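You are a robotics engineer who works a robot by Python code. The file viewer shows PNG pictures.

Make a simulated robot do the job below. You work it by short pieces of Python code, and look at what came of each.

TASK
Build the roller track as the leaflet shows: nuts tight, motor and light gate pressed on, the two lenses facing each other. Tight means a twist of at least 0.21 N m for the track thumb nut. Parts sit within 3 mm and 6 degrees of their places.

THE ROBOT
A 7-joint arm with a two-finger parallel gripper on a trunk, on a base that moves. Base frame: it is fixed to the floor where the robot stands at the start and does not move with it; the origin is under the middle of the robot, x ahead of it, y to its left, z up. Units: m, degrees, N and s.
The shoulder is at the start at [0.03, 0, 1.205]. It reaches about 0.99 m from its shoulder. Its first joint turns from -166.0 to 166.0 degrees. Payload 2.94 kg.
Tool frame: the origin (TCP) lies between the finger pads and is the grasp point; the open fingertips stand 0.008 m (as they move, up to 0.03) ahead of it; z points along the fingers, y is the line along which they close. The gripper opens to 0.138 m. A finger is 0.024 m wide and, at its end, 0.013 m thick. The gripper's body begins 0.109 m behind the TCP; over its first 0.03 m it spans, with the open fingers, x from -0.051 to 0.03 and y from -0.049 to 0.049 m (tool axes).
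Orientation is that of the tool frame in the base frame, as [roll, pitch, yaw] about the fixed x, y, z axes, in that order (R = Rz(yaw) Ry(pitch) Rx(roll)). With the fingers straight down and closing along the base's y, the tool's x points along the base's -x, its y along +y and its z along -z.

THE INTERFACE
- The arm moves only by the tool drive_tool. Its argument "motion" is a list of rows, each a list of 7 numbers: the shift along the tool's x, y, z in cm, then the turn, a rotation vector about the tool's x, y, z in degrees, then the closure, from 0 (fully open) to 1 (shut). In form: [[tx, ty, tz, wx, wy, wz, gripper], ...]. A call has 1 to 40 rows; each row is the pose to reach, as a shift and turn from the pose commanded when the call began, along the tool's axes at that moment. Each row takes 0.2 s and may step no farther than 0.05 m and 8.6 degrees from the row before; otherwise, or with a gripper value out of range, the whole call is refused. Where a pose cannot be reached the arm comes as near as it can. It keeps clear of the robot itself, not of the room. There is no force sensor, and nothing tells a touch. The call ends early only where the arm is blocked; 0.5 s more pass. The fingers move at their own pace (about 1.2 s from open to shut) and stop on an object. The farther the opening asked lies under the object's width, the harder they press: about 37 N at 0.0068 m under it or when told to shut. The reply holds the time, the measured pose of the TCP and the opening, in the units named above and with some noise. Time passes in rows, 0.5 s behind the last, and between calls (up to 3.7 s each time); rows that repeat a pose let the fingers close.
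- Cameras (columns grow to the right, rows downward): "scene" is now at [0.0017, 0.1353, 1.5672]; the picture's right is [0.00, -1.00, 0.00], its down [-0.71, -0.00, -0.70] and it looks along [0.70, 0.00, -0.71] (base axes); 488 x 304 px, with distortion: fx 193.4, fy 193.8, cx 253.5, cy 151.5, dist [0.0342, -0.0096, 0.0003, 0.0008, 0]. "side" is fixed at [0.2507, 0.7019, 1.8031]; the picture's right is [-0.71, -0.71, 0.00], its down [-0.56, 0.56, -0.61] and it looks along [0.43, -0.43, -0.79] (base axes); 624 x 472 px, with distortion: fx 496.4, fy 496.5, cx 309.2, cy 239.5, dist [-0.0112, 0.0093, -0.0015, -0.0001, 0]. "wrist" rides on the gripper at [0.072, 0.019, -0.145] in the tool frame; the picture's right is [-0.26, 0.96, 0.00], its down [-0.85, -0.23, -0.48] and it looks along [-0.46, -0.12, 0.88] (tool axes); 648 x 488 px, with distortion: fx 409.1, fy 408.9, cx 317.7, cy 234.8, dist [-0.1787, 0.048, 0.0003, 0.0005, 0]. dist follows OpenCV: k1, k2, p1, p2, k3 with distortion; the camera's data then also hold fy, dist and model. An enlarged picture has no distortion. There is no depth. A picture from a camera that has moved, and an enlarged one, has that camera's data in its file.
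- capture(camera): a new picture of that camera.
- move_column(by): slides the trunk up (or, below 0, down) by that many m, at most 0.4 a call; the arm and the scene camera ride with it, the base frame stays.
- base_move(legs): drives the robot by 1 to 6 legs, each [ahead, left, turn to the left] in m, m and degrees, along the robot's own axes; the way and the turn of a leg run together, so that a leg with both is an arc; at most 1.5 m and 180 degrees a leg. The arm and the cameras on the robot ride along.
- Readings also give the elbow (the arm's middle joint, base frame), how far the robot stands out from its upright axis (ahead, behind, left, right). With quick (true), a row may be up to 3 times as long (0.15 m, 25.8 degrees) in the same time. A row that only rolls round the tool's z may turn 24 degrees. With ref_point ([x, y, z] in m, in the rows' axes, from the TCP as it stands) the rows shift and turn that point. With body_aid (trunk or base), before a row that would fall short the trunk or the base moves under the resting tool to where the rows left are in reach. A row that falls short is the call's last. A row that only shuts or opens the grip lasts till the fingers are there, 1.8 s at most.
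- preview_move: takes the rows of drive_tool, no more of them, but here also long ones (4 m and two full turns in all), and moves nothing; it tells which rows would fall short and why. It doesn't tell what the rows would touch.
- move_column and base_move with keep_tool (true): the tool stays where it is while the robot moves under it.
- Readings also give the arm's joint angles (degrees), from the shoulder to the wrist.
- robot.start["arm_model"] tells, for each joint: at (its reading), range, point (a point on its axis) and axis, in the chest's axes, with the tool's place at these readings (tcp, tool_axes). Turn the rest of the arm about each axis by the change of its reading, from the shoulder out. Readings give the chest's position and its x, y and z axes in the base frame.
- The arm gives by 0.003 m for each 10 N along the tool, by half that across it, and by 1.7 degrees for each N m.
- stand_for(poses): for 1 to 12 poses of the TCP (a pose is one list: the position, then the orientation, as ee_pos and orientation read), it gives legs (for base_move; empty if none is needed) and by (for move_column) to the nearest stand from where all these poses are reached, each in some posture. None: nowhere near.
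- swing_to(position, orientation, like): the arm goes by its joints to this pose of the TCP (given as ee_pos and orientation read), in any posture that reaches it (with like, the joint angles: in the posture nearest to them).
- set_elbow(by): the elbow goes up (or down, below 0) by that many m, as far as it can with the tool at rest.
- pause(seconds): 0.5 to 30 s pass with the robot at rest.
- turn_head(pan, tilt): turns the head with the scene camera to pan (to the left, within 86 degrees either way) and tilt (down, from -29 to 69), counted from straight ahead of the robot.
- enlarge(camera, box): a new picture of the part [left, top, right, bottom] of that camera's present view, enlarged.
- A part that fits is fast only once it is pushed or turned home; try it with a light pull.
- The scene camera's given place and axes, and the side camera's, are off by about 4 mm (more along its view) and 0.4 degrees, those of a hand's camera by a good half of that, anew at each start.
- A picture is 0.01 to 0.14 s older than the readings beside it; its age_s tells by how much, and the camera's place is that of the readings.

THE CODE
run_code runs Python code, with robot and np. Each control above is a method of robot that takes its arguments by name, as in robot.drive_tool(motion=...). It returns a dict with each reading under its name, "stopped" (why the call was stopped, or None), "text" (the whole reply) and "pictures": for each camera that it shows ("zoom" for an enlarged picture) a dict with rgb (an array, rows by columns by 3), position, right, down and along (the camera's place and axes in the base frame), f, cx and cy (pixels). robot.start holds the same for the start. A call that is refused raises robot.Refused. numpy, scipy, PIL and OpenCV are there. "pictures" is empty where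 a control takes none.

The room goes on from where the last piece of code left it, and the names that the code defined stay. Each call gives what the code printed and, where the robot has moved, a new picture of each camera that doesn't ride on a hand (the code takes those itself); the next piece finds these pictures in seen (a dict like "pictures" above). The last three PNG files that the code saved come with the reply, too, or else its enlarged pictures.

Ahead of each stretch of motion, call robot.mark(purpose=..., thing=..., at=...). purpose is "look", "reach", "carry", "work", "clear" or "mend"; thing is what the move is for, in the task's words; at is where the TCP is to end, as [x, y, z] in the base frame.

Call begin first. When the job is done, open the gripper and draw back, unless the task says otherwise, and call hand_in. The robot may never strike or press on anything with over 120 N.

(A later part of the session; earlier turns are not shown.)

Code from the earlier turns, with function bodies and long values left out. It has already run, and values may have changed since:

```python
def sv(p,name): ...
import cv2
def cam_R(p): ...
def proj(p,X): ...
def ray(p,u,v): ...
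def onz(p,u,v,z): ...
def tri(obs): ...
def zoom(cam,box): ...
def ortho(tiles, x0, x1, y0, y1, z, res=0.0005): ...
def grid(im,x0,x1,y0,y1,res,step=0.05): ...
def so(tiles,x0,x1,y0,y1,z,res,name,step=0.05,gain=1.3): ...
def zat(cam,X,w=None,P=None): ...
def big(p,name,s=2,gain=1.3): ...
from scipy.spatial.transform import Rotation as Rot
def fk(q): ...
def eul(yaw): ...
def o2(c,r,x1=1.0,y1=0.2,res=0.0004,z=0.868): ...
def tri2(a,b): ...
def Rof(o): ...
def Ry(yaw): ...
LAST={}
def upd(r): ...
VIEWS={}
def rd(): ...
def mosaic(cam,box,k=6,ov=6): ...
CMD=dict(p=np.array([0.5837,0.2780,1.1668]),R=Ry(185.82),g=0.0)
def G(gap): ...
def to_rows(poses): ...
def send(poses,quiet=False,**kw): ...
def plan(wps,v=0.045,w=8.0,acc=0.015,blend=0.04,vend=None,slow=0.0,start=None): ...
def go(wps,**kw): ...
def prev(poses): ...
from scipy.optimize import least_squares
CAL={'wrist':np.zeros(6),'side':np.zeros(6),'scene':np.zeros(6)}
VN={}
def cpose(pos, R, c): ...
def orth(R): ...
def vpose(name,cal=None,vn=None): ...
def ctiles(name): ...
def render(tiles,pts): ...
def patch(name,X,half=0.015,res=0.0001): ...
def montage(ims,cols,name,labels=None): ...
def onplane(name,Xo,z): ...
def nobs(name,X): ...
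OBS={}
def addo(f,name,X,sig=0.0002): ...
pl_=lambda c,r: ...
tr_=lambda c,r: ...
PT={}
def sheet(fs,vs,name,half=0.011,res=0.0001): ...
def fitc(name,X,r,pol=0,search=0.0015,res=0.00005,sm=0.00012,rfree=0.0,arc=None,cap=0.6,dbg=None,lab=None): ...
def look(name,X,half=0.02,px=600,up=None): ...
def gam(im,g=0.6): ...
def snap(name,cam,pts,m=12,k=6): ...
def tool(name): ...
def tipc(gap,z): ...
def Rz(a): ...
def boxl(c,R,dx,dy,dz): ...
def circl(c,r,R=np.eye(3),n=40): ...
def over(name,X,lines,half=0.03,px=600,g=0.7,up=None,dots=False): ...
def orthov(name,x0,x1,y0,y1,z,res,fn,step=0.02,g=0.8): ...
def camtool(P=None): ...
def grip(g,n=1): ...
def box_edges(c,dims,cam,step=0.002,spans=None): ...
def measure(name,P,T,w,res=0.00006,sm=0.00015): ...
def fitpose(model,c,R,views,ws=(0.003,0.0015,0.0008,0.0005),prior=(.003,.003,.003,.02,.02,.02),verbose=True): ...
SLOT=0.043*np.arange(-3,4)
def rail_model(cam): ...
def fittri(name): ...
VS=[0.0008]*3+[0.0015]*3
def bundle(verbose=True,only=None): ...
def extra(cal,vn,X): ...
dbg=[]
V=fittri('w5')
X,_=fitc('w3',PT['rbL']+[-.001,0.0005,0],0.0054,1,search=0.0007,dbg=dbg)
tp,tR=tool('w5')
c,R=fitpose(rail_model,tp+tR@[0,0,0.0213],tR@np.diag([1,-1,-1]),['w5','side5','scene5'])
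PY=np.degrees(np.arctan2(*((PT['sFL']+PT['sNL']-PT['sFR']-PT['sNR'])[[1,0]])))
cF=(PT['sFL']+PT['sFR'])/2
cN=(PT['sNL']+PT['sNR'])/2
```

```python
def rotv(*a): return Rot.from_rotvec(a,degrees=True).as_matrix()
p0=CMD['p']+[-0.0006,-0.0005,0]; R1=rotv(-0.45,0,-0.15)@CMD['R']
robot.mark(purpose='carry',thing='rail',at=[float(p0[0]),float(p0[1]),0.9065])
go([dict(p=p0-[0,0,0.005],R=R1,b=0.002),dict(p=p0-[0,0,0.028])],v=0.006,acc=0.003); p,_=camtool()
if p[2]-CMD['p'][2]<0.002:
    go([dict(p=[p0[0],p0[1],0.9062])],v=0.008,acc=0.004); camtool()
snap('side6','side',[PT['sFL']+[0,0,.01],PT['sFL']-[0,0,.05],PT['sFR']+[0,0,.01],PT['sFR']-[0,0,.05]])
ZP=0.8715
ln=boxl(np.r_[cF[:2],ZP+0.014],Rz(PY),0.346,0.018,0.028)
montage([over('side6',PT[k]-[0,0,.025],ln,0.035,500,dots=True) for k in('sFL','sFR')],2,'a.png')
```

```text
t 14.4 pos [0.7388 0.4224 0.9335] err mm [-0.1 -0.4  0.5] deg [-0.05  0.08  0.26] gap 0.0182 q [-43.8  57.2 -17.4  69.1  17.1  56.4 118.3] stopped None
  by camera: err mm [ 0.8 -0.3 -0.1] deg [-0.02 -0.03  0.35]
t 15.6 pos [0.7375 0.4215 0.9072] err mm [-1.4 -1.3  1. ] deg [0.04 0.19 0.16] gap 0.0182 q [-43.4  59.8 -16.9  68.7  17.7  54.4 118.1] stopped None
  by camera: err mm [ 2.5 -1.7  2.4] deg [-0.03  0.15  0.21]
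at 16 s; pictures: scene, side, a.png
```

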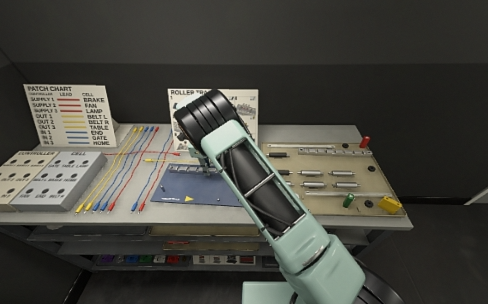

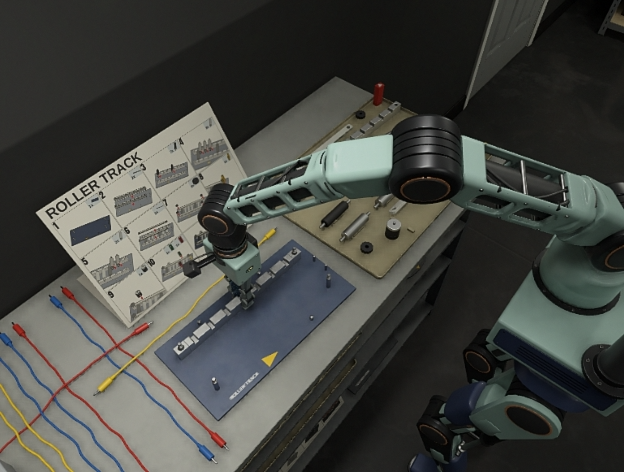

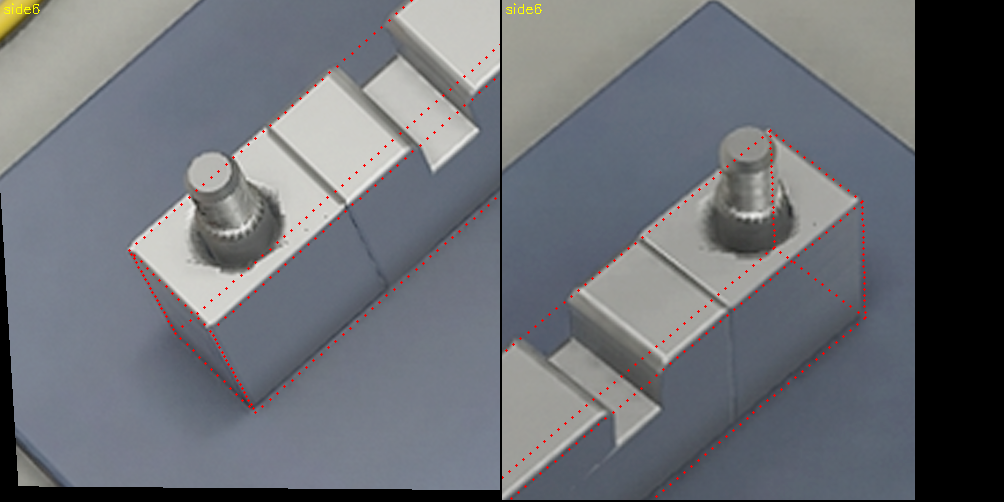

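```python
BIAS=np.array([0.0008,-0.0008,0])
cB=(PT['rbL']+PT['rbR'])/2; d=PT['rbL']-PT['rbR']; yB=np.degrees(np.arctan2(d[1],d[0]))
gB=np.array([cB[0],cB[1],0.9012])-BIAS
robot.mark(purpose='clear',thing='rail',at=(CMD['p']+[0,0,0.07]).tolist())
grip(G(0.034))
pl=plan([dict(p=CMD['p']+[0,0,0.08],b=0.04),dict(p=gB+[0,0,0.08],R=Ry(yB),b=0.04),dict(p=gB)],vend=0.012,slow=0.015); print(len(pl)); prev(pl)
robot.mark(purpose='reach',thing='rail',at=gB.tolist())
send(pl); camtool()
snap('w7','wrist',[gB+[0,0,-0.02],gB+[0.07,-0.1,-0.02],gB+[0.03,0.07,-0.02],gB+[-0.03,0.07,-0.02]],k=3); big(VIEWS['w7']['full'],'a.png',2,1)
```

```text
t 16.6 pos [0.7399 0.4219 0.9068] err mm [ 1.  -0.9  0.6] deg [0.14 0.19 0.16] gap 0.0334 q [-43.3  59.9 -16.8  68.5  17.7  54.3 118.1] stopped None
20
every row is in reach
t 20.9 pos [ 0.9209 -0.1641  0.9031] err mm [ 0.4 -2.8  1.9] deg [ 0.   -0.1  -0.28] gap 0.0334 q [ 15.4  72.5 -17.5  42.6  18.2  66.8  65.3] stopped None
  by camera: err mm [ 0.8 -2.2  2.7] deg [ 0.05 -0.04 -0.1 ]
at 21 s; pictures: scene, side, a.png
```

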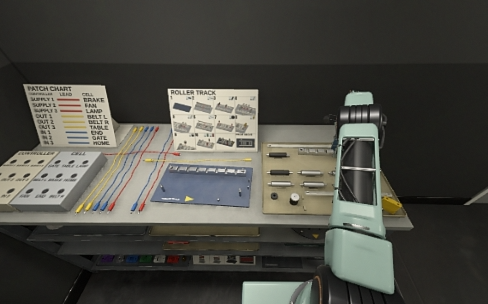

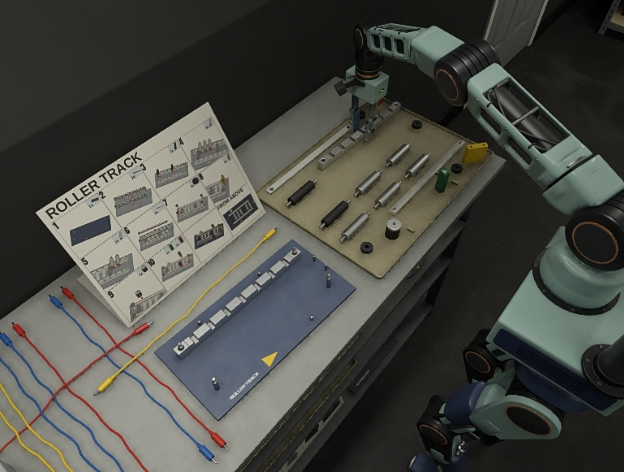

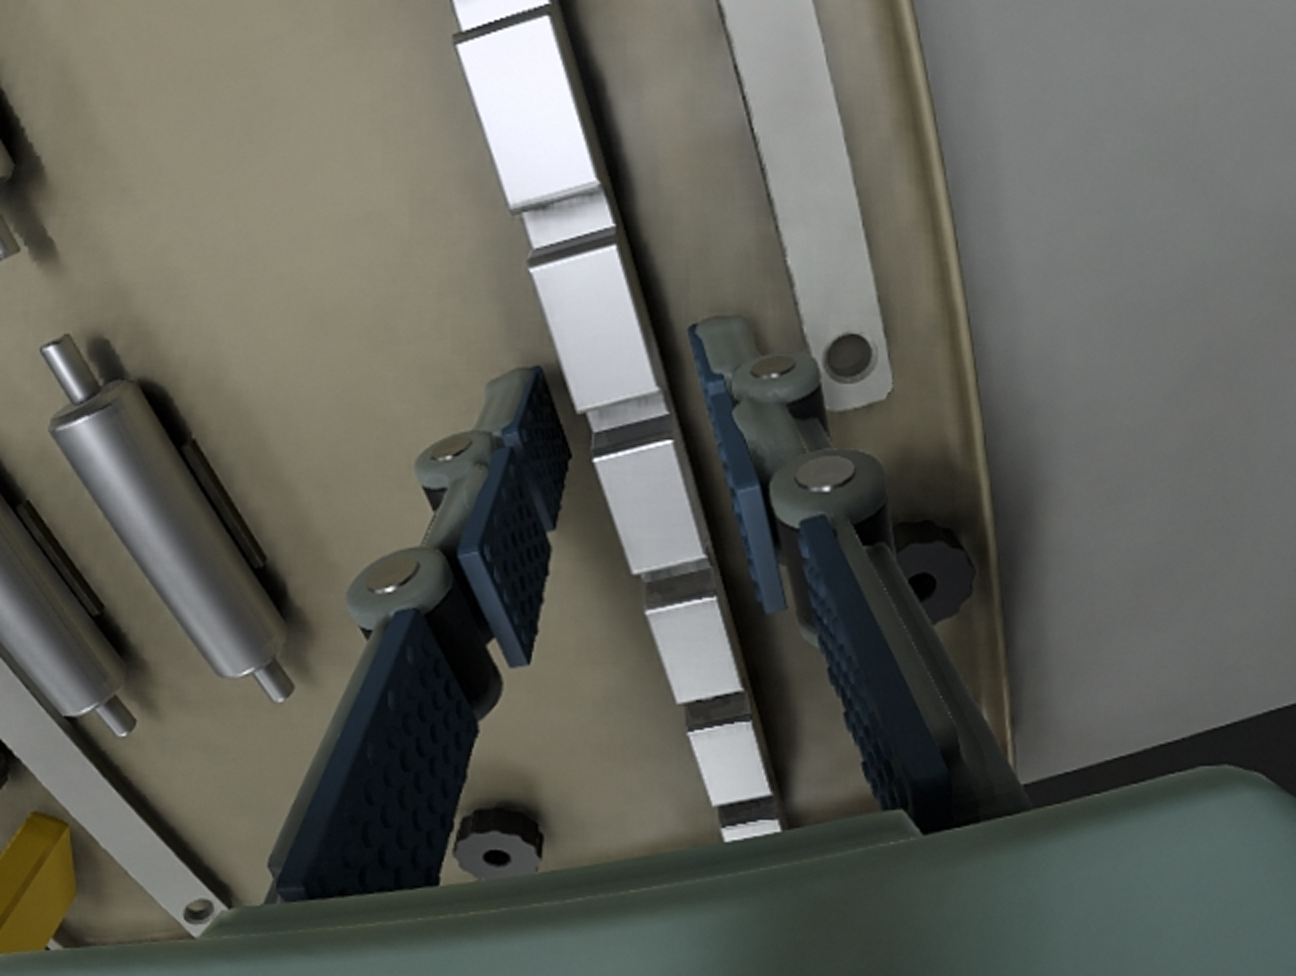

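```python
VIEWS['w7']['tiles']=mosaic('wrist',[0,60,520,480],k=4)
grip(1.0); camtool()
tg=np.array([cN[0],cN[1]-0.0017,0.961])-BIAS
robot.mark(purpose='carry',thing='rail',at=tg.tolist())
pl=plan([dict(p=gB+[0,0,0.09],b=0.05),dict(p=tg+[0,0,0.025],R=Ry(PY-0.2),b=0.03),dict(p=tg)],v=0.04,acc=0.01)
send(pl); tp,tR=camtool()
snap('w8','wrist',[tg+[0,0,-0.02],PT['sFR'],tg+[0.03,0.08,-0.02],tg+[-0.03,0.08,-0.02],PT['pG'],PT['pR'],PT['sNR'],PT['t2'],PT['q1']],k=4); big(VIEWS['w8']['full'],'a.png',2,1)
snap('side8','side',[PT['sNL']+[0,0,.04],PT['sNL']-[0,0,.04],PT['sNR']+[0,0,.04],PT['sNR']-[0,0,.04],PT['sFL'],PT['sFR']])
snap('scene8','scene',[PT['sNL']+[0,0,.03],PT['sNL']-[0,0,.04],PT['sNR']+[0,0,.03],PT['sNR']-[0,0,.04]]);
```

```text
t 21.6 pos [ 0.9206 -0.1627  0.903 ] err mm [ 0.1 -1.4  1.8] deg [ 0.01 -0.2  -0.28] gap 0.0181 q [ 15.3  72.3 -17.4  42.9  18.2  66.6  65.3] stopped None
  by camera: err mm [ 1.3 -0.9  2.7] deg [-0.02 -0.03 -0.2 ]
t 26.5 pos [0.6345 0.4191 0.9601] err mm [ 0.4 -0.1 -0.9] deg [ 0.1   0.1  -0.15] gap 0.0181 q [-52.5  43.3 -16.8  91.6  15.8  47.4 123.5] stopped None
  by camera: err mm [ 1.5 -0.2 -0.7] deg [0.12 0.09 0.01]
at 27 s; pictures: scene, side, a.png
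```

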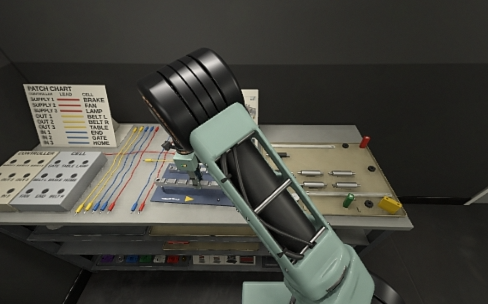

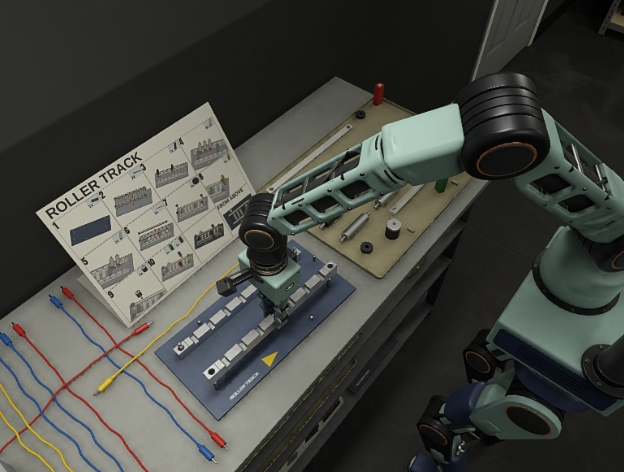

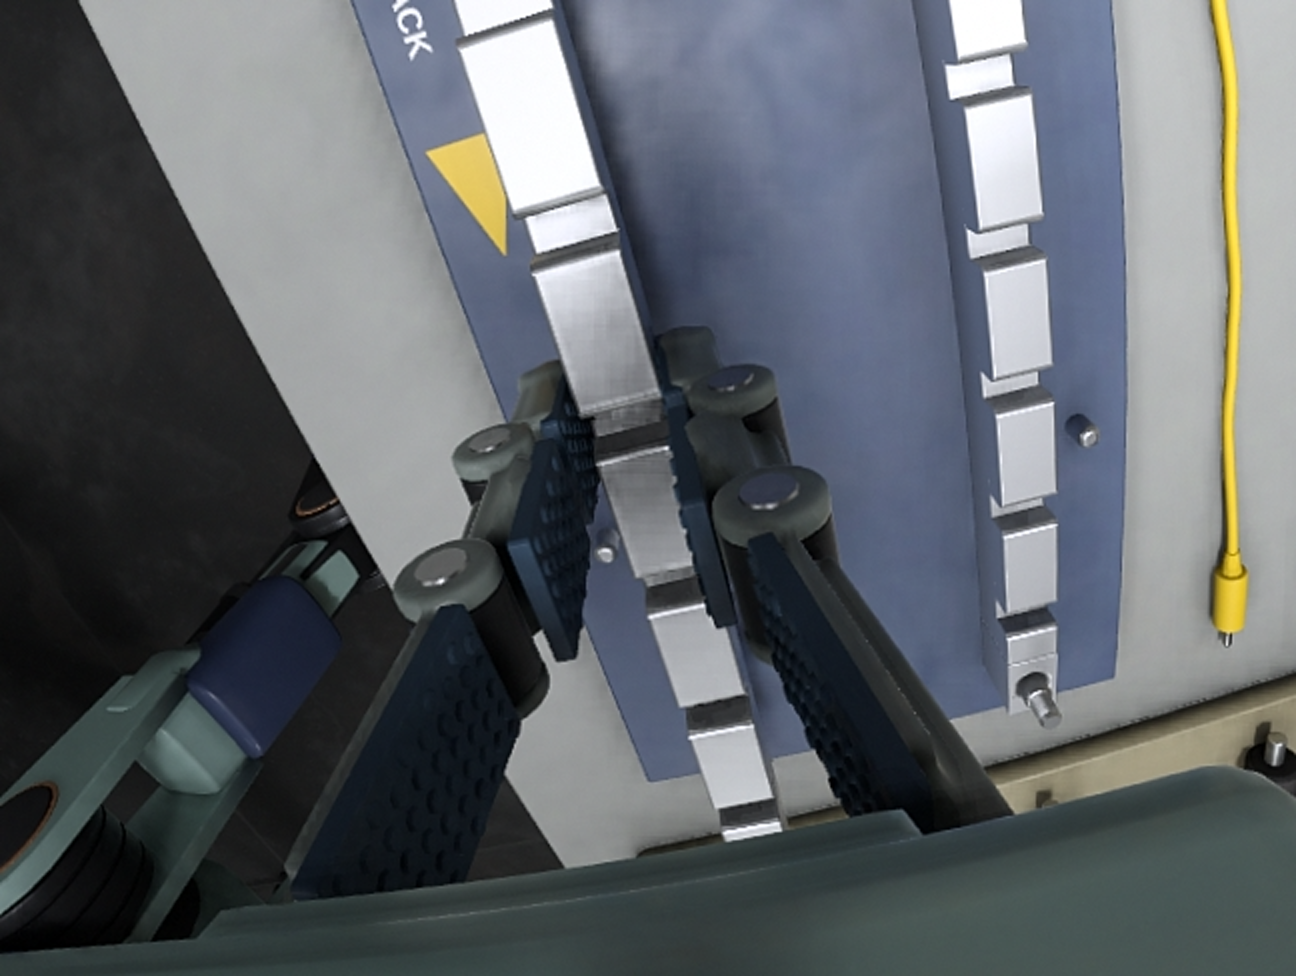

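```python
SPEC={'s':(0.003,0,0.00008),'p':(0.00185,0,0.00015),'q':(0.00152,0,0.00012),'sf':(0.00533,1,0.00012),'n':(0.00435,1,0.00015),'m':(0.0162,-1,0.0001)}
def spec_(f): return SPEC['sf' if f[:2]=='sf' else f[0]]
def solve_view(name):
    ks=[k for k in OBS if k[1]==name and k[0] in PT]
    def f(z):
        pos,R=vpose(name,None,{name:z*VS}); e=[]
        for k in ks:
            c=R@(PT[k[0]]-pos); e+=list((c[:2]/c[2]-OBS[k][0])/OBS[k][1]/1.5)
        return np.r_[e,z]
    s=least_squares(f,np.zeros(6),loss='soft_l1',f_scale=2); VN[name]=s.x*VS
    print(name,'vn',np.round(VN[name][:3]*1e3,2),np.round(np.degrees(VN[name][3:]),3),'res',np.round(s.fun[:-6],1))
def reg(name,fs,search=0.0018,dbg=None,add=True):
    out={}
    for f in fs:
        r0,pol,s=spec_(f); X,_=fitc(name,PT[f],r0,pol,search=search,dbg=dbg,lab=f,cap=0.4,res=0.0001 if f=='mot' else 0.00005); out[f]=X
        print(name,f,np.round((X-PT[f])[:2]*1e3,2))
        if add: addo(f,name,X,s)
    if add: solve_view(name)
    return out
dbg=[]
reg('side8',['sFL','sFR'],dbg=dbg,add=False)
reg('w8',['sFR','pG','pR'],dbg=dbg); reg('w7',['sfR','n3'],dbg=dbg,search=0.003)
montage(dbg,7,'a.png')
tp,tR=tool('w8')
c,R=fitpose(rail_model,tp+tR@[0.001,0,0.0235],tR@np.diag([1,-1,-1]),['w8','side8'])
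print(c,Rot.from_matrix(R).as_euler('xyz',degrees=True),'in tool',tR.T@(c-tp),'tool-cmd',(tp-CMD['p'])*1e3)
for s,k in((1,'sNL'),(-1,'sNR')): print(k,(c+R@[s*0.16,0,-0.014]-PT[k])*1e3)
ln=boxl(c,R,0.346,0.018,0.028)+[circl(c+R@[s*.16,0,0.014],0.0068,R) for s in(-1,1)]+[circl(PT[k],0.003) for k in('sNL','sNR')]
montage([over(v,X,ln,0.035,450,dots=True) for v,X in [('side8',PT['sNL']+[0,0,.01]),('side8',PT['sNR']+[0,0,.01]),('scene8',PT['sNL']+[0,0,.01]),('w8',c),('w8',c+R@[0.05,0,0]),('w8',c+R@[-0.1,0,0])]],3,'b.png')
```

```text
side8 sFL [ 0.   -0.03]
side8 sFR [-0.02 -0.  ]
w8 sFR [0.35 0.18]
w8 pG [0.31 0.26]
w8 pR [0.66 0.21]
w8 vn [-0.34  0.22 -0.14] [-0.    -0.022 -0.01 ] res [ 0.1 -0.4  0.3  0.5 -0.6  0.3]
w7 sfR [-0.61 -1.31]
w7 n3 [-1.   -1.49]
w7 vn [ 0.35 -1.12 -0.3 ] [ 0.026  0.02  -0.03 ] res [-0.  -0.4  0.1  0.1]
fit shift mm [-1.42  0.34 -0.97] deg [ 0.26 -0.04  0.09] [('w8', 164, 0.1), ('side8', 359, 0.08)]
[0.6349 0.4186 0.936 ] [ 0.3706 -0.1685 91.846 ] in tool [-0.0004 -0.0003  0.0245] tool-cmd [ 1.1119 -0.1802 -0.493 ]
sNL [ 0.1375 -1.3853  5.0874]
sNR [-0.4412 -1.4469  4.1593]
at 27 s; pictures: a.png, b.png
```

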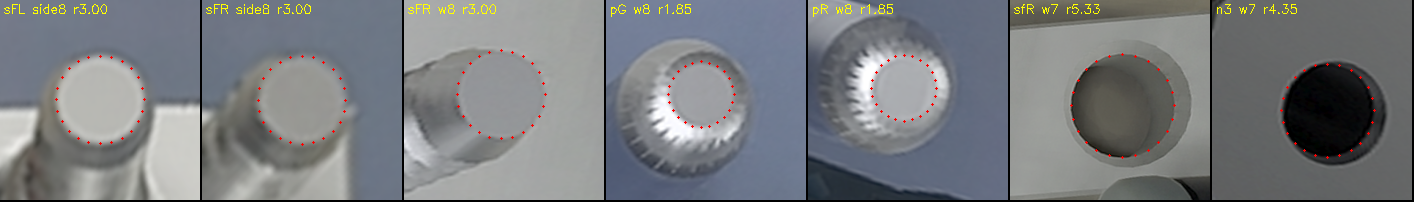

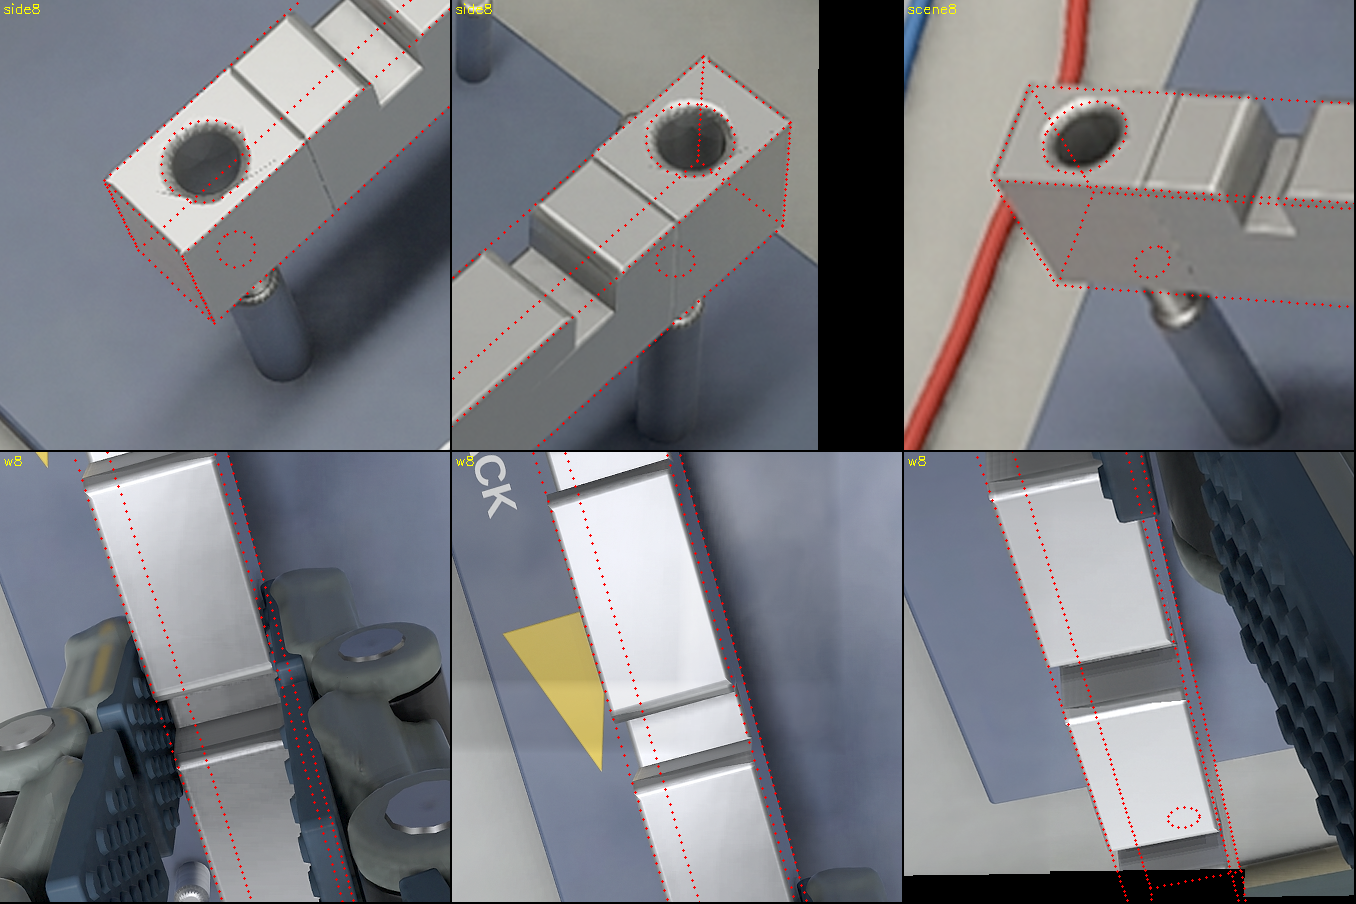

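```python
p0=CMD['p']+[0.0001,0.0015,0]; R1=rotv(-0.1,0,0.05)@CMD['R']
robot.mark(purpose='carry',thing='rail',at=[float(p0[0]),float(p0[1]),0.910])
go([dict(p=p0-[0,0,0.003],R=R1,b=0.001),dict(p=p0-[0,0,0.024])],v=0.006,acc=0.003)
if LAST['ee_pos'][2]-CMD['p'][2]<0.002:
    go([dict(p=[p0[0],p0[1],0.9098])],v=0.008,acc=0.004); camtool()
snap('side9','side',[PT['sNL']+[0,0,.01],PT['sNL']-[0,0,.05],PT['sNR']+[0,0,.01],PT['sNR']-[0,0,.05]])
ln=boxl(np.r_[cN[:2],ZP+0.014],Rz(PY),0.346,0.018,0.028)
montage([over('side9',PT[k]-[0,0,.025],ln,0.035,500,dots=True) for k in('sNL','sNR')],2,'a.png')
bundle(2)
```

```text
t 28.2 pos [0.635  0.4194 0.9359] err mm [ 0.8 -1.3 -1.1] deg [-0.1   0.09 -0.1 ] gap 0.0181 q [-52.3  46.  -16.3  91.   16.3  45.5 123.3] stopped None
t 30.0 pos [0.6348 0.4206 0.9108] err mm [ 0.6 -0.1  1. ] deg [-0.1  -0.01 -0.1 ] gap 0.0181 q [-51.9  48.6 -15.5  91.2  17.1  42.7 122.8] stopped None
  by camera: err mm [-0.1 -0.4  1.3] deg [-0.05  0.1  -0.03]
wrist [0.85 0.33 1.22] [-0.024  0.148  0.229] sd [0.59 1.09 1.83]
side [-1.34 -1.96 -2.76] [-0.02  -0.164 -0.154] sd [1.19 1.45 1.71]
scene [-2.99 -0.02 -0.54] [ 0.007 -0.106  0.192] sd [1.21 1.71 1.63]
rms 0.5367678273583876 [(('q2', 'w1'), 1.7), (('q2', 'w5'), 1.3), (('t3', 'scene0'), 1.2), (('cNR', 'w0'), 1.1), (('pR', 'w1'), 1.1)]
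scene0 [ 0.   -0.21  0.07] [-0.011 -0.008  0.016]
scene2 [-0.12  0.21 -0.08] [ 0.011  0.003 -0.007]
w0 tool-reading mm [0.37 1.08 0.15] [-0.01 -0.02  0.08] | vn [-0.38  0.13 -0.06] [-0.063  0.013  0.021]
w1 tool-reading mm [0.47 0.43 0.82] [-0.01 -0.01 -0.  ] | vn [ 0.45 -0.04 -0.25] [ 0.067  0.026 -0.05 ]
w2 tool-reading mm [0.57 0.54 0.4 ] [-0.01 -0.02 -0.05] | vn [-0.41  0.39  0.38] [-0.045 -0.018  0.005]
w3 tool-reading mm [ 1.23  0.17 -0.06] [-0.08  0.03  0.03] | vn [ 0.08  0.26 -0.02] [-0.009  0.003  0.005]
w5 tool-reading mm [ 0.07  1.04 -0.22] [-0.03  0.05  0.05] | vn [ 0.38 -0.26  0.36] [ 0.02  -0.004  0.065]
w7 tool-reading mm [0.63 1.25 0.55] [0.07 0.05 0.21] | vn [ 0.11 -0.72 -0.11] [ 0.024  0.009 -0.019]
w8 tool-reading mm [ 0.97 -0.14  0.44] [ 0.03 -0.    0.15] | vn [-0.15  0.25 -0.17] [ 0.004 -0.012 -0.001]
cFR [0.7929 0.2253 0.8707] [1.02 0.68 2.29]
cNR [0.5945 0.2191 0.8711] [0.77 0.63 2.26]
mot [0.6373 0.0425 0.9046] [0.53 0.54 2.07]
n1 [0.6498 0.1213 0.8786] [0.54 0.55 2.07]
n2 [ 0.6547 -0.2471  0.8786] [0.68 0.64 2.08]
n3 [ 0.8403 -0.3147  0.8786] [0.76 0.71 2.08]
n4 [ 0.984  -0.2318  0.8786] [0.73 0.83 2.08]
pG [0.7706 0.3494 0.8823] [0.66 0.6  2.07]
pM [0.7661 0.5194 0.8823] [0.84 0.62 2.07]
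pR [0.6087 0.3441 0.8823] [0.64 0.55 2.06]
q1 [0.7113 0.2335 0.8915] [0.58 0.57 2.07]
q2 [0.6752 0.2323 0.8915] [0.57 0.56 2.07]
raL [0.8046 0.1662 0.8922] [0.7  0.66 2.12]
raR [ 0.8519 -0.1505  0.8922] [0.69 0.78 2.12]
rbL [ 0.9139 -0.0025  0.8922] [0.66 0.76 2.12]
rbR [ 0.9279 -0.3227  0.8922] [0.93 1.02 2.13]
sFL [0.7339 0.5833 0.9174] [0.85 0.58 2.07]
sFR [0.7444 0.2635 0.9174] [0.59 0.58 2.06]
sNL [0.6299 0.5798 0.9174] [0.85 0.55 2.06]
sNR [0.6404 0.26   0.9174] [0.58 0.54 2.06]
sfL [0.947  0.1529 0.8723] [0.63 0.72 2.12]
sfR [ 0.9727 -0.1661  0.8723] [0.63 0.75 2.12]
t1 [0.6152 0.4793 0.8715] [0.75 0.55 2.06]
t2 [0.5912 0.4785 0.8714] [0.75 0.55 2.06]
t3 [0.6044 0.4439 0.8715] [0.72 0.55 2.06]
y1 [ 0.6551 -0.2938  0.9209] [0.97 0.96 2.21]
y2 [ 0.6357 -0.3234  0.9209] [0.97 0.98 2.21]
at 30 s; pictures: scene, side, a.png
```

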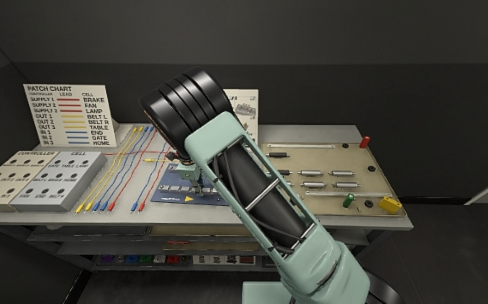

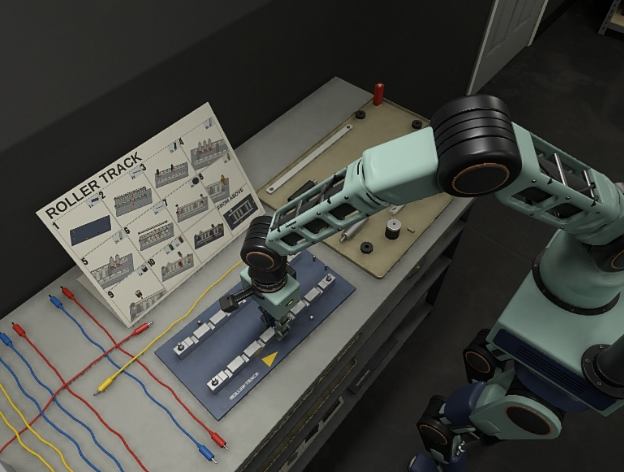

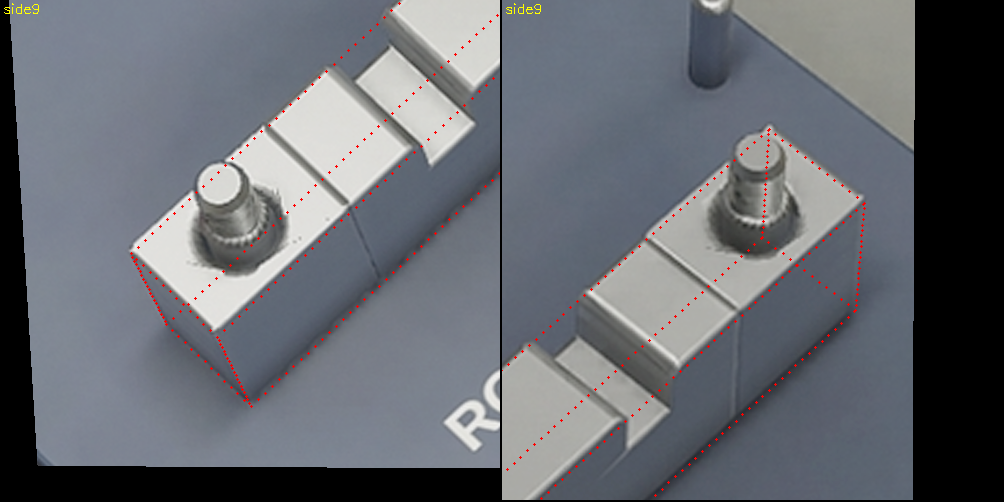

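```python
def frame():
    global PY,cF,cN,PC,PR_
    PY=np.degrees(np.arctan2(*((PT['sFL']+PT['sNL']-PT['sFR']-PT['sNR'])[[1,0]]))); cF=(PT['sFL']+PT['sFR'])/2; cN=(PT['sNL']+PT['sNR'])/2
    PC=np.r_[((cF+cN)/2)[:2],ZP]; PR_=Rz(PY)   # plate axes: x to the left, y toward the robot
frame(); print(PC,PY)
def pl2w(a,b,z=0): return PC+PR_@[a,b,z]
def planeview(name,O,ex,ey,w,h,res):
    U,V=np.meshgrid(np.arange(-w/2,w/2,res),np.arange(-h/2,h/2,res)); return gam(render(ctiles(name),O+U[...,None]*ex+V[...,None]*ey),0.7)
ims=[]
for v,b in(('side8',-0.043),('side9',0.061),('w8',-0.043)):
    im=planeview(v,pl2w(0,b,0.014),-PR_[:,0],np.array([0,0,-1.]),0.36,0.04,0.00025)
    for s in SLOT: cv2.line(im,(int(round((0.18+s)/0.00025)),0),(int(round((0.18+s)/0.00025)),160),(255,0,0),1)
    ims.append(im)
montage(ims,1,'a.png')
im=planeview('side9',pl2w(0.129,0.061,0.014),-PR_[:,0],np.array([0,0,-1.]),0.04,0.04,0.00005)
im2=planeview('w8',pl2w(0.0,-0.043,0.014),-PR_[:,0],np.array([0,0,-1.]),0.04,0.04,0.00005); montage([im,im2],2,'b.png')
def cyl_edges(cam,x0,x1,r,step=0.002,ends=(1,1),rc=0.0008):
    """silhouette lines and end rims of a cylinder along x"""
    d=np.hypot(cam[1],cam[2]); a0=np.arctan2(cam[2],cam[1]); da=np.arccos(r/d); P=[];T=[]
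    for a in(a0+da,a0-da):
        for x in np.arange(x0+0.002,x1-0.0015,step): P.append([x,r*np.cos(a),r*np.sin(a)]); T.append([1,0,0])
    for x,s,e in((x0,-1,ends[0]),(x1,1,ends[1])):
        if not e: continue
        for a in np.arange(0,2*np.pi,min(step/r,0.4)):
            if np.cos(a-a0)>np.cos(da)+0.15 and s*(cam[0]-x)<0 or (s*(cam[0]-x)>0 and np.cos(a-a0)<-0.1):
                P.append([x-s*rc*0.3,(r-rc*.3)*np.cos(a),(r-rc*.3)*np.sin(a)]); T.append([0,-np.sin(a),np.cos(a)])
    return np.array(P,float),np.array(T,float)
RB,RA,LB,LA=0.012,0.004,0.042,0.058
def roller_model(cam):
    a=[cyl_edges(cam,-LB,LB,RB),cyl_edges(cam,LB+.002,LA,RA,0.001,(0,1)),cyl_edges(cam,-LA,-LB-.002,RA,0.001,(1,0))]
    return np.concatenate([k[0] for k in a]),np.concatenate([k[1] for k in a])
ROL={'b1':(0.880,0.110),'b2':(0.772,0.100),'s1':(0.710,0.095),'s2':(0.784,-0.037),'s3':(0.722,-0.042),'s4':(0.796,-0.174),'s5':(0.734,-0.179)}
RP={}; ims=[]
for k,(x,y) in ROL.items():
    vs=['side0','w2']+(['w1'] if y>0 else ['w3'] if y>-0.1 else ['w7'])
    c,R=fitpose(roller_model,[x,y,0.8777],Rz(94.8),vs,prior=(.003,.003,.002,1e-5,.003,.03)); RP[k]=(c,R); print(k,c,Rot.from_matrix(R).as_euler('xyz',degrees=True))
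    if k in('b1','s3'):
        for v in vs:
            P,_=roller_model(R.T@(vpose(v)[0]-c)); im,_,fwd=look(v,c,0.065,500); im=gam(im,.7)
            for q in fwd(P@R.T+c): cv2.circle(im,(int(round(q[0])),int(round(q[1]))),1,(255,0,0),-1)
            ims.append(im)
montage(ims,3,'c.png')
```

```text
[0.6872 0.4217 0.8715] 91.87824967984865
fit shift mm [ 0.28 -0.16 -0.5 ] deg [ 0.   -0.1   0.28] [('side0', 181, 0.11), ('w2', 113, 0.07), ('w1', 184, 0.08)]
b1 [0.8801 0.1103 0.8772] [-0.0002 -0.1018 95.0802]
fit shift mm [ 0.73  0.18 -0.56] deg [-0.   -0.01  0.24] [('side0', 181, 0.14), ('w2', 108, 0.08), ('w1', 170, 0.1)]
b2 [0.7718 0.1007 0.8771] [-0.     -0.0106 95.0391]
fit shift mm [ 0.32 -0.12 -0.53] deg [ 0.   -0.01  0.21] [('side0', 178, 0.08), ('w2', 146, 0.09), ('w1', 156, 0.08)]
s1 [0.7101 0.0953 0.8772] [-0.     -0.0134 95.0137]
fit shift mm [ 0.49  0.02 -0.94] deg [0.   0.04 0.12] [('side0', 173, 0.08), ('w2', 145, 0.19), ('w3', 146, 0.19)]
s2 [ 0.7839 -0.0365  0.8768] [ 0.      0.0405 94.9172]
fit shift mm [-0.34 -0.36 -1.11] deg [ 0.   -0.01  0.25] [('side0', 180, 0.07), ('w2', 150, 0.25), ('w3', 121, 0.13)]
s3 [ 0.7224 -0.0423  0.8766] [-0.     -0.0146 95.0512]
fit shift mm [ 0.6   0.21 -0.58] deg [-0.   -0.11  0.21] [('side0', 172, 0.08), ('w2', 150, 0.08), ('w7', 138, 0.04)]
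s4 [ 0.7957 -0.1734  0.8771] [-0.0002 -0.1054 95.0106]
fit shift mm [ 0.72 -0.03 -0.53] deg [-0.   -0.22  0.23] [('side0', 176, 0.09), ('w2', 148, 0.16), ('w7', 64, 0.14)]
s5 [ 0.734  -0.1783  0.8772] [-0.0005 -0.2227 95.0343]
at 30 s; pictures: a.png, b.png, c.png
```

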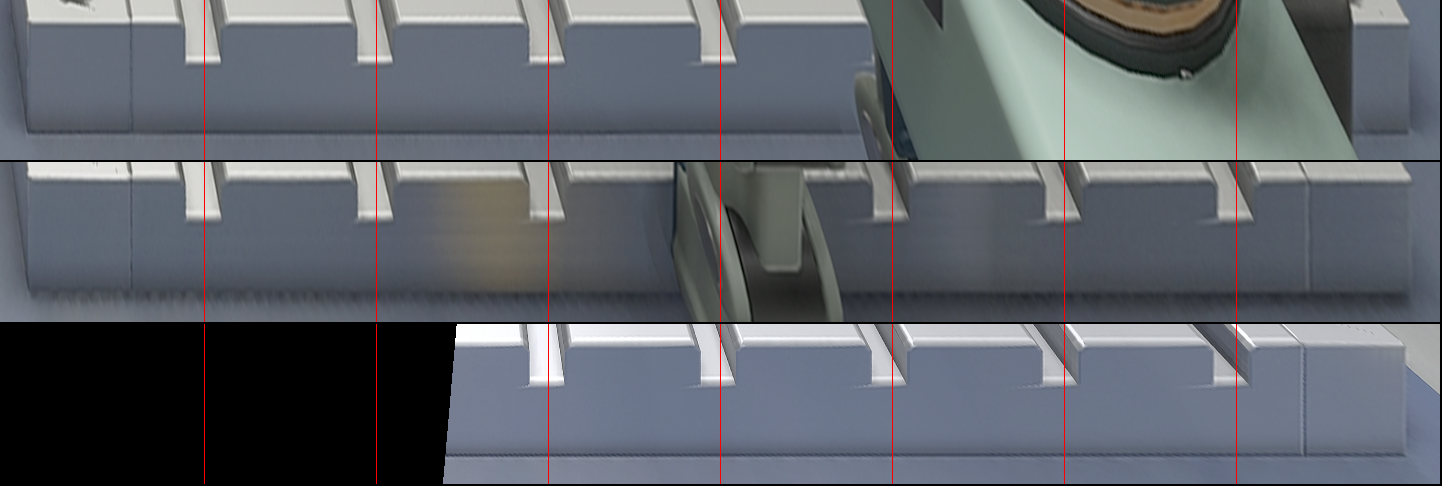

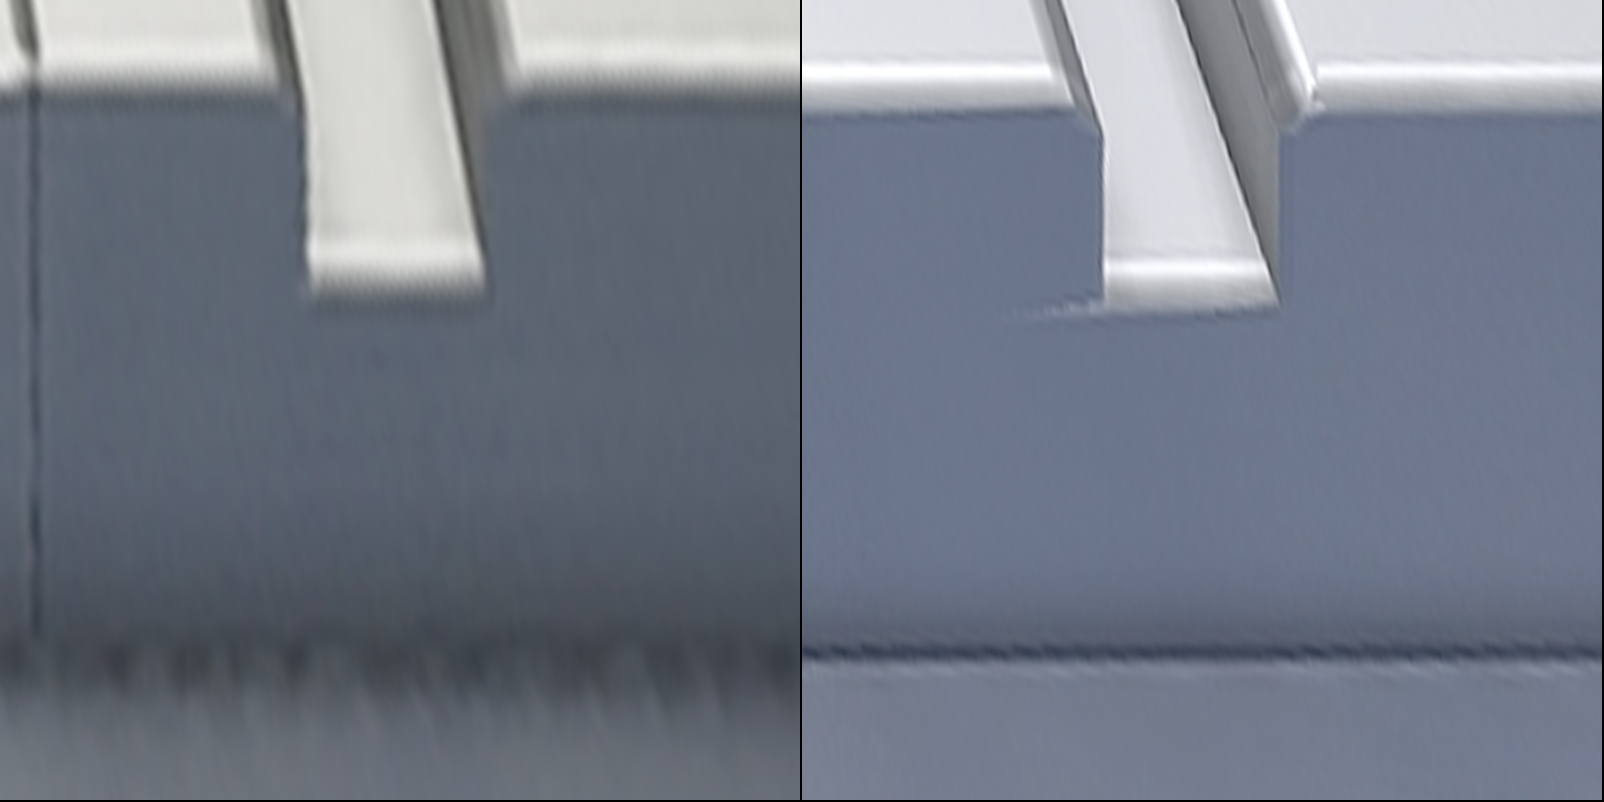

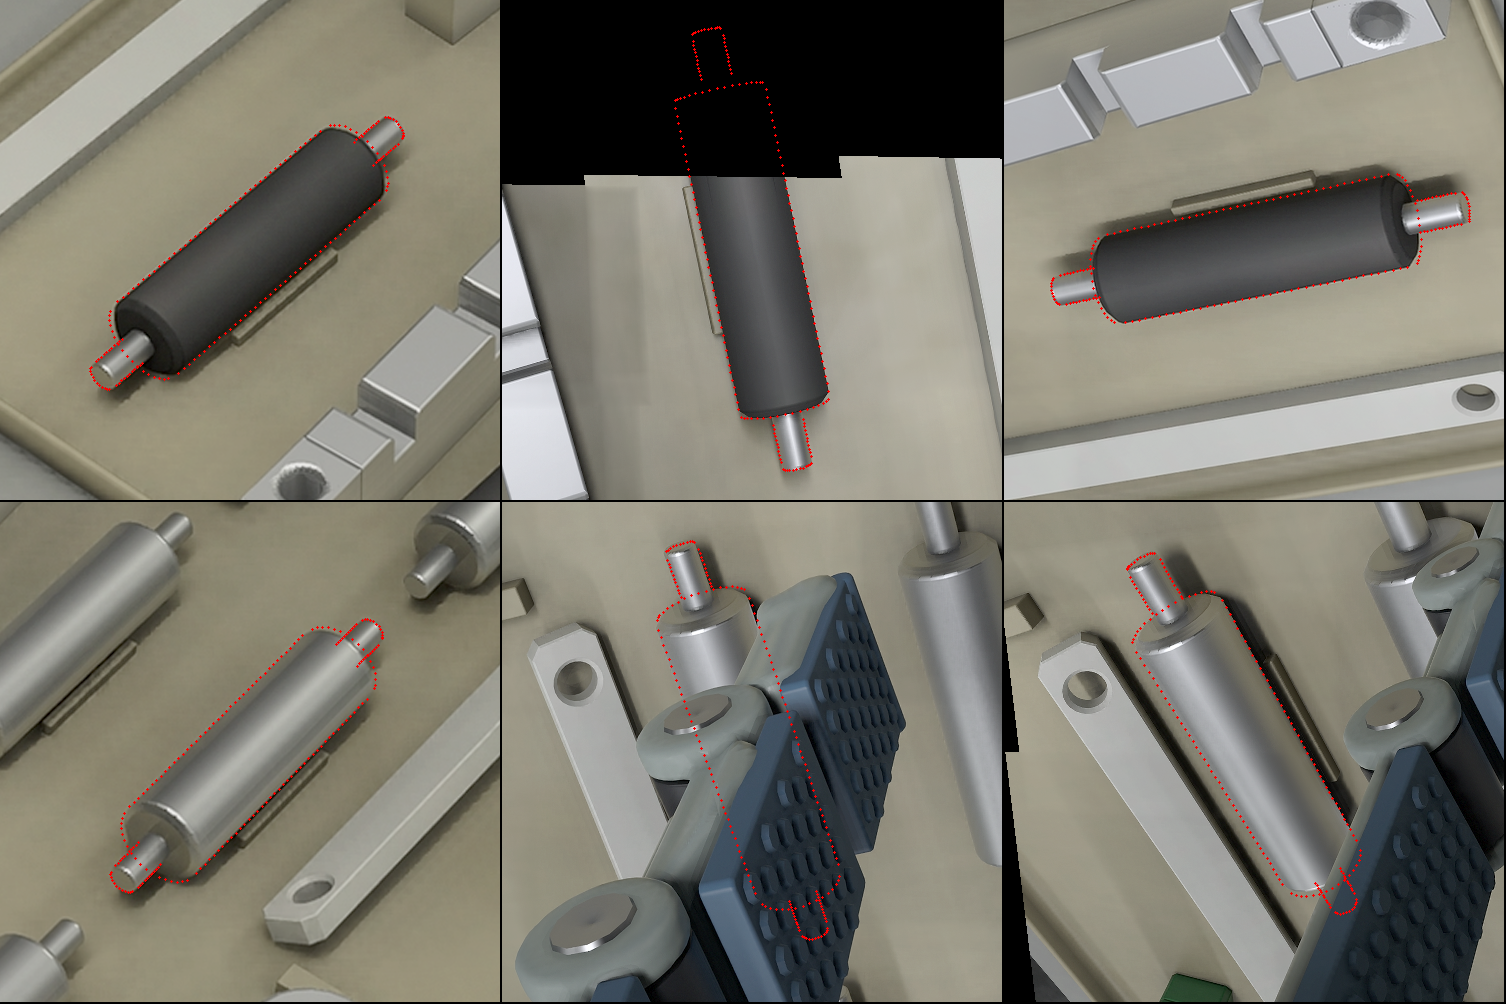

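```python
def track_model(cam):
    P=[];T=[]; c=PR_.T@(cam-PC)
    for b in(-0.052,0.052):
        p,t=rail_model(c-[0.0003,b,0.014]); P.append(p+[0.0003,b,0.014]); T.append(t)
        for s in SLOT:
            for e in(-1,1):
                for y in np.arange(-0.007,0.0071,0.002): P.append([[s+0.0003+e*0.0058,b+y,0.0279]]); T.append([[0,1.,0]])
    return np.concatenate(P)@PR_.T+PC,np.concatenate(T)@PR_.T
def fitview(name,model,ws=(0.0025,0.0012,0.0006),verbose=True):
    for w in ws:
        P,T=model(vpose(name)[0]); N,t,ok,st=measure(name,P,T,w); P,N,t=P[ok],N[ok],t[ok]
        pos,R=vpose(name); Q=P+N*t[:,None]; d=np.linalg.norm(P-pos,axis=1)
        n=np.cross(Q-pos,T[ok]); n=(n/np.linalg.norm(n,axis=1,keepdims=True))@R.T   # plane normals in camera axes
        def f(z):
            p2,R2=vpose(name,None,{name:z*VS}); e=(((P-p2)@R2.T)*n).sum(1)/(0.0003*max(1,w/0.0012)); return np.r_[np.sign(e)*np.sqrt(np.log1p(e*e)),z*2]
        s=least_squares(f,VN.get(name,np.zeros(6))/VS); VN[name]=s.x*VS
    if verbose: print(name,'n',len(P),'vn',np.round(VN[name][:3]*1e3,2),np.round(np.degrees(VN[name][3:]),3),'med',round(float(np.median(np.abs(t)))*1e3,2))
def dots(name,X,Ps,half=0.03,px=500,g=0.7):
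    im,_,fwd=look(name,X,half,px); im=gam(im,g)
    for P,col in zip(Ps,[(255,0,0),(0,255,0),(0,0,255)]):
        for q in fwd(P): cv2.circle(im,(int(round(q[0])),int(round(q[1]))),1,col,-1)
    return im
GR=G(0.031); ZR=0.9005
def fetch_roller(k,slot,first_open=GR):
    c,R=RP[k]; yaw=Rot.from_matrix(R).as_euler('xyz',degrees=True)[2]; g=np.array([c[0],c[1],ZR])-BIAS
    robot.mark(purpose='clear',thing='roller' if first_open==GR else 'rail',at=[*map(float,CMD['p'][:2]),0.97]); grip(first_open)
    robot.mark(purpose='reach',thing='roller',at=g.tolist())
    go([dict(p=np.r_[CMD['p'][:2],0.975],b=0.03),dict(p=g+[0,0,0.07],R=Ry(yaw),g=GR,b=0.035),dict(p=g)],vend=0.010,slow=0.015)
    grip(1.0)
    if not 0.019<LAST['finger_gap']<0.026: raise RuntimeError('bad grip')
    tg=pl2w(SLOT[::-1][slot-1]+0.0003,0,0)-BIAS2; tg[2]=0.9395
    robot.mark(purpose='carry',thing='roller',at=tg.tolist())
    go([dict(p=g+[0,0,0.075],b=0.04),dict(p=tg+[0,0,0.04],R=Ry(PY+90),b=0.03),dict(p=tg)],acc=0.012)
def see_roller(slot,tag):
    w='w'+tag; sd='side'+tag; S_=pl2w(SLOT[::-1][slot-1]+0.0003,0,0.022)
    snap(w,'wrist',[S_+PR_@[a,b,0.01] for a in(-.06,.06) for b in(-.065,.068)],k=3); snap(sd,'side',[S_+PR_@[0,b,z] for b in(-.065,.065) for z in(0,0.04)])
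    fitview(w,track_model); tp,tR=tool(w)
    c,R=fitpose(roller_model,tp+tR@[0,0,0.0235],tR@np.diag([1,-1,-1]),[w,sd],prior=(.002,.0007,.0015,1e-5,.01,.01))
    e=PR_.T@(c-S_); ang=Rot.from_matrix(Rz(PY+90).T@R).as_euler('xyz',degrees=True)
    print('in tool',tR.T@(c-tp),'tool-cmd',np.round((tp-CMD['p'])*1e3,2),'off (left,near,up) mm',np.round(e*1e3,2),'ang',np.round(ang,2))
    ims=[]
    for v,X,h in[(w,c+R@[0.045,0,-0.008],0.03),(w,c+R@[-0.05,0,-0.008],0.035),(sd,c,0.07)]:
        ims.append(dots(v,X,[roller_model(R.T@(vpose(v)[0]-c))[0]@R.T+c,track_model(vpose(v)[0])[0]],h))
    montage(ims,3,'a.png'); return c,R,S_,ang
BIAS2=np.array([0.0006,-0.0004,0])
fetch_roller('b1',1,G(0.0312)); out=see_roller(1,'10')
```

```text
t 30.7 pos [0.6349 0.4207 0.9111] err mm [0.7 0.  1.3] deg [ 0. -0.  0.] gap 0.0316 q [-51.8  48.7 -15.5  91.1  17.1  42.7 122.7] stopped None
t 34.0 pos [0.88   0.1107 0.9019] err mm [ 0.7 -0.4  1.4] deg [ 0.19  0.12 -0.28] gap 0.0316 q [-10.9  60.3 -15.9  68.3  17.2  53.8  83.5] stopped None
t 34.7 pos [0.88   0.1107 0.9018] err mm [ 0.7 -0.4  1.3] deg [0.09 0.11 0.02] gap 0.024 q [-10.9  60.2 -15.8  68.3  17.2  53.7  83.2] stopped None
t 38.5 pos [0.6832 0.5503 0.9402] err mm [ 0.9 -1.   0.7] deg [ 0.31 -0.19 -0.08] gap 0.024 q [-44.8  65.1   1.7  49.4  -1.8  65.2  50.2] stopped None
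w10 n 303 vn [1.   0.05 0.34] [-0.016 -0.009  0.038] med 0.24
fit shift mm [-0.41  0.5  -0.63] deg [-0.   -1.13 -0.26] [('w10', 148, 0.18), ('side10', 121, 0.21)]
in tool [-0.0004 -0.0005  0.0241] tool-cmd [ 1.56 -0.08  0.26] off (left,near,up) mm [-0.13 -1.48 22.13] ang [-0.19 -0.89 -0.32]
at 39 s; pictures: scene, side, a.png
```

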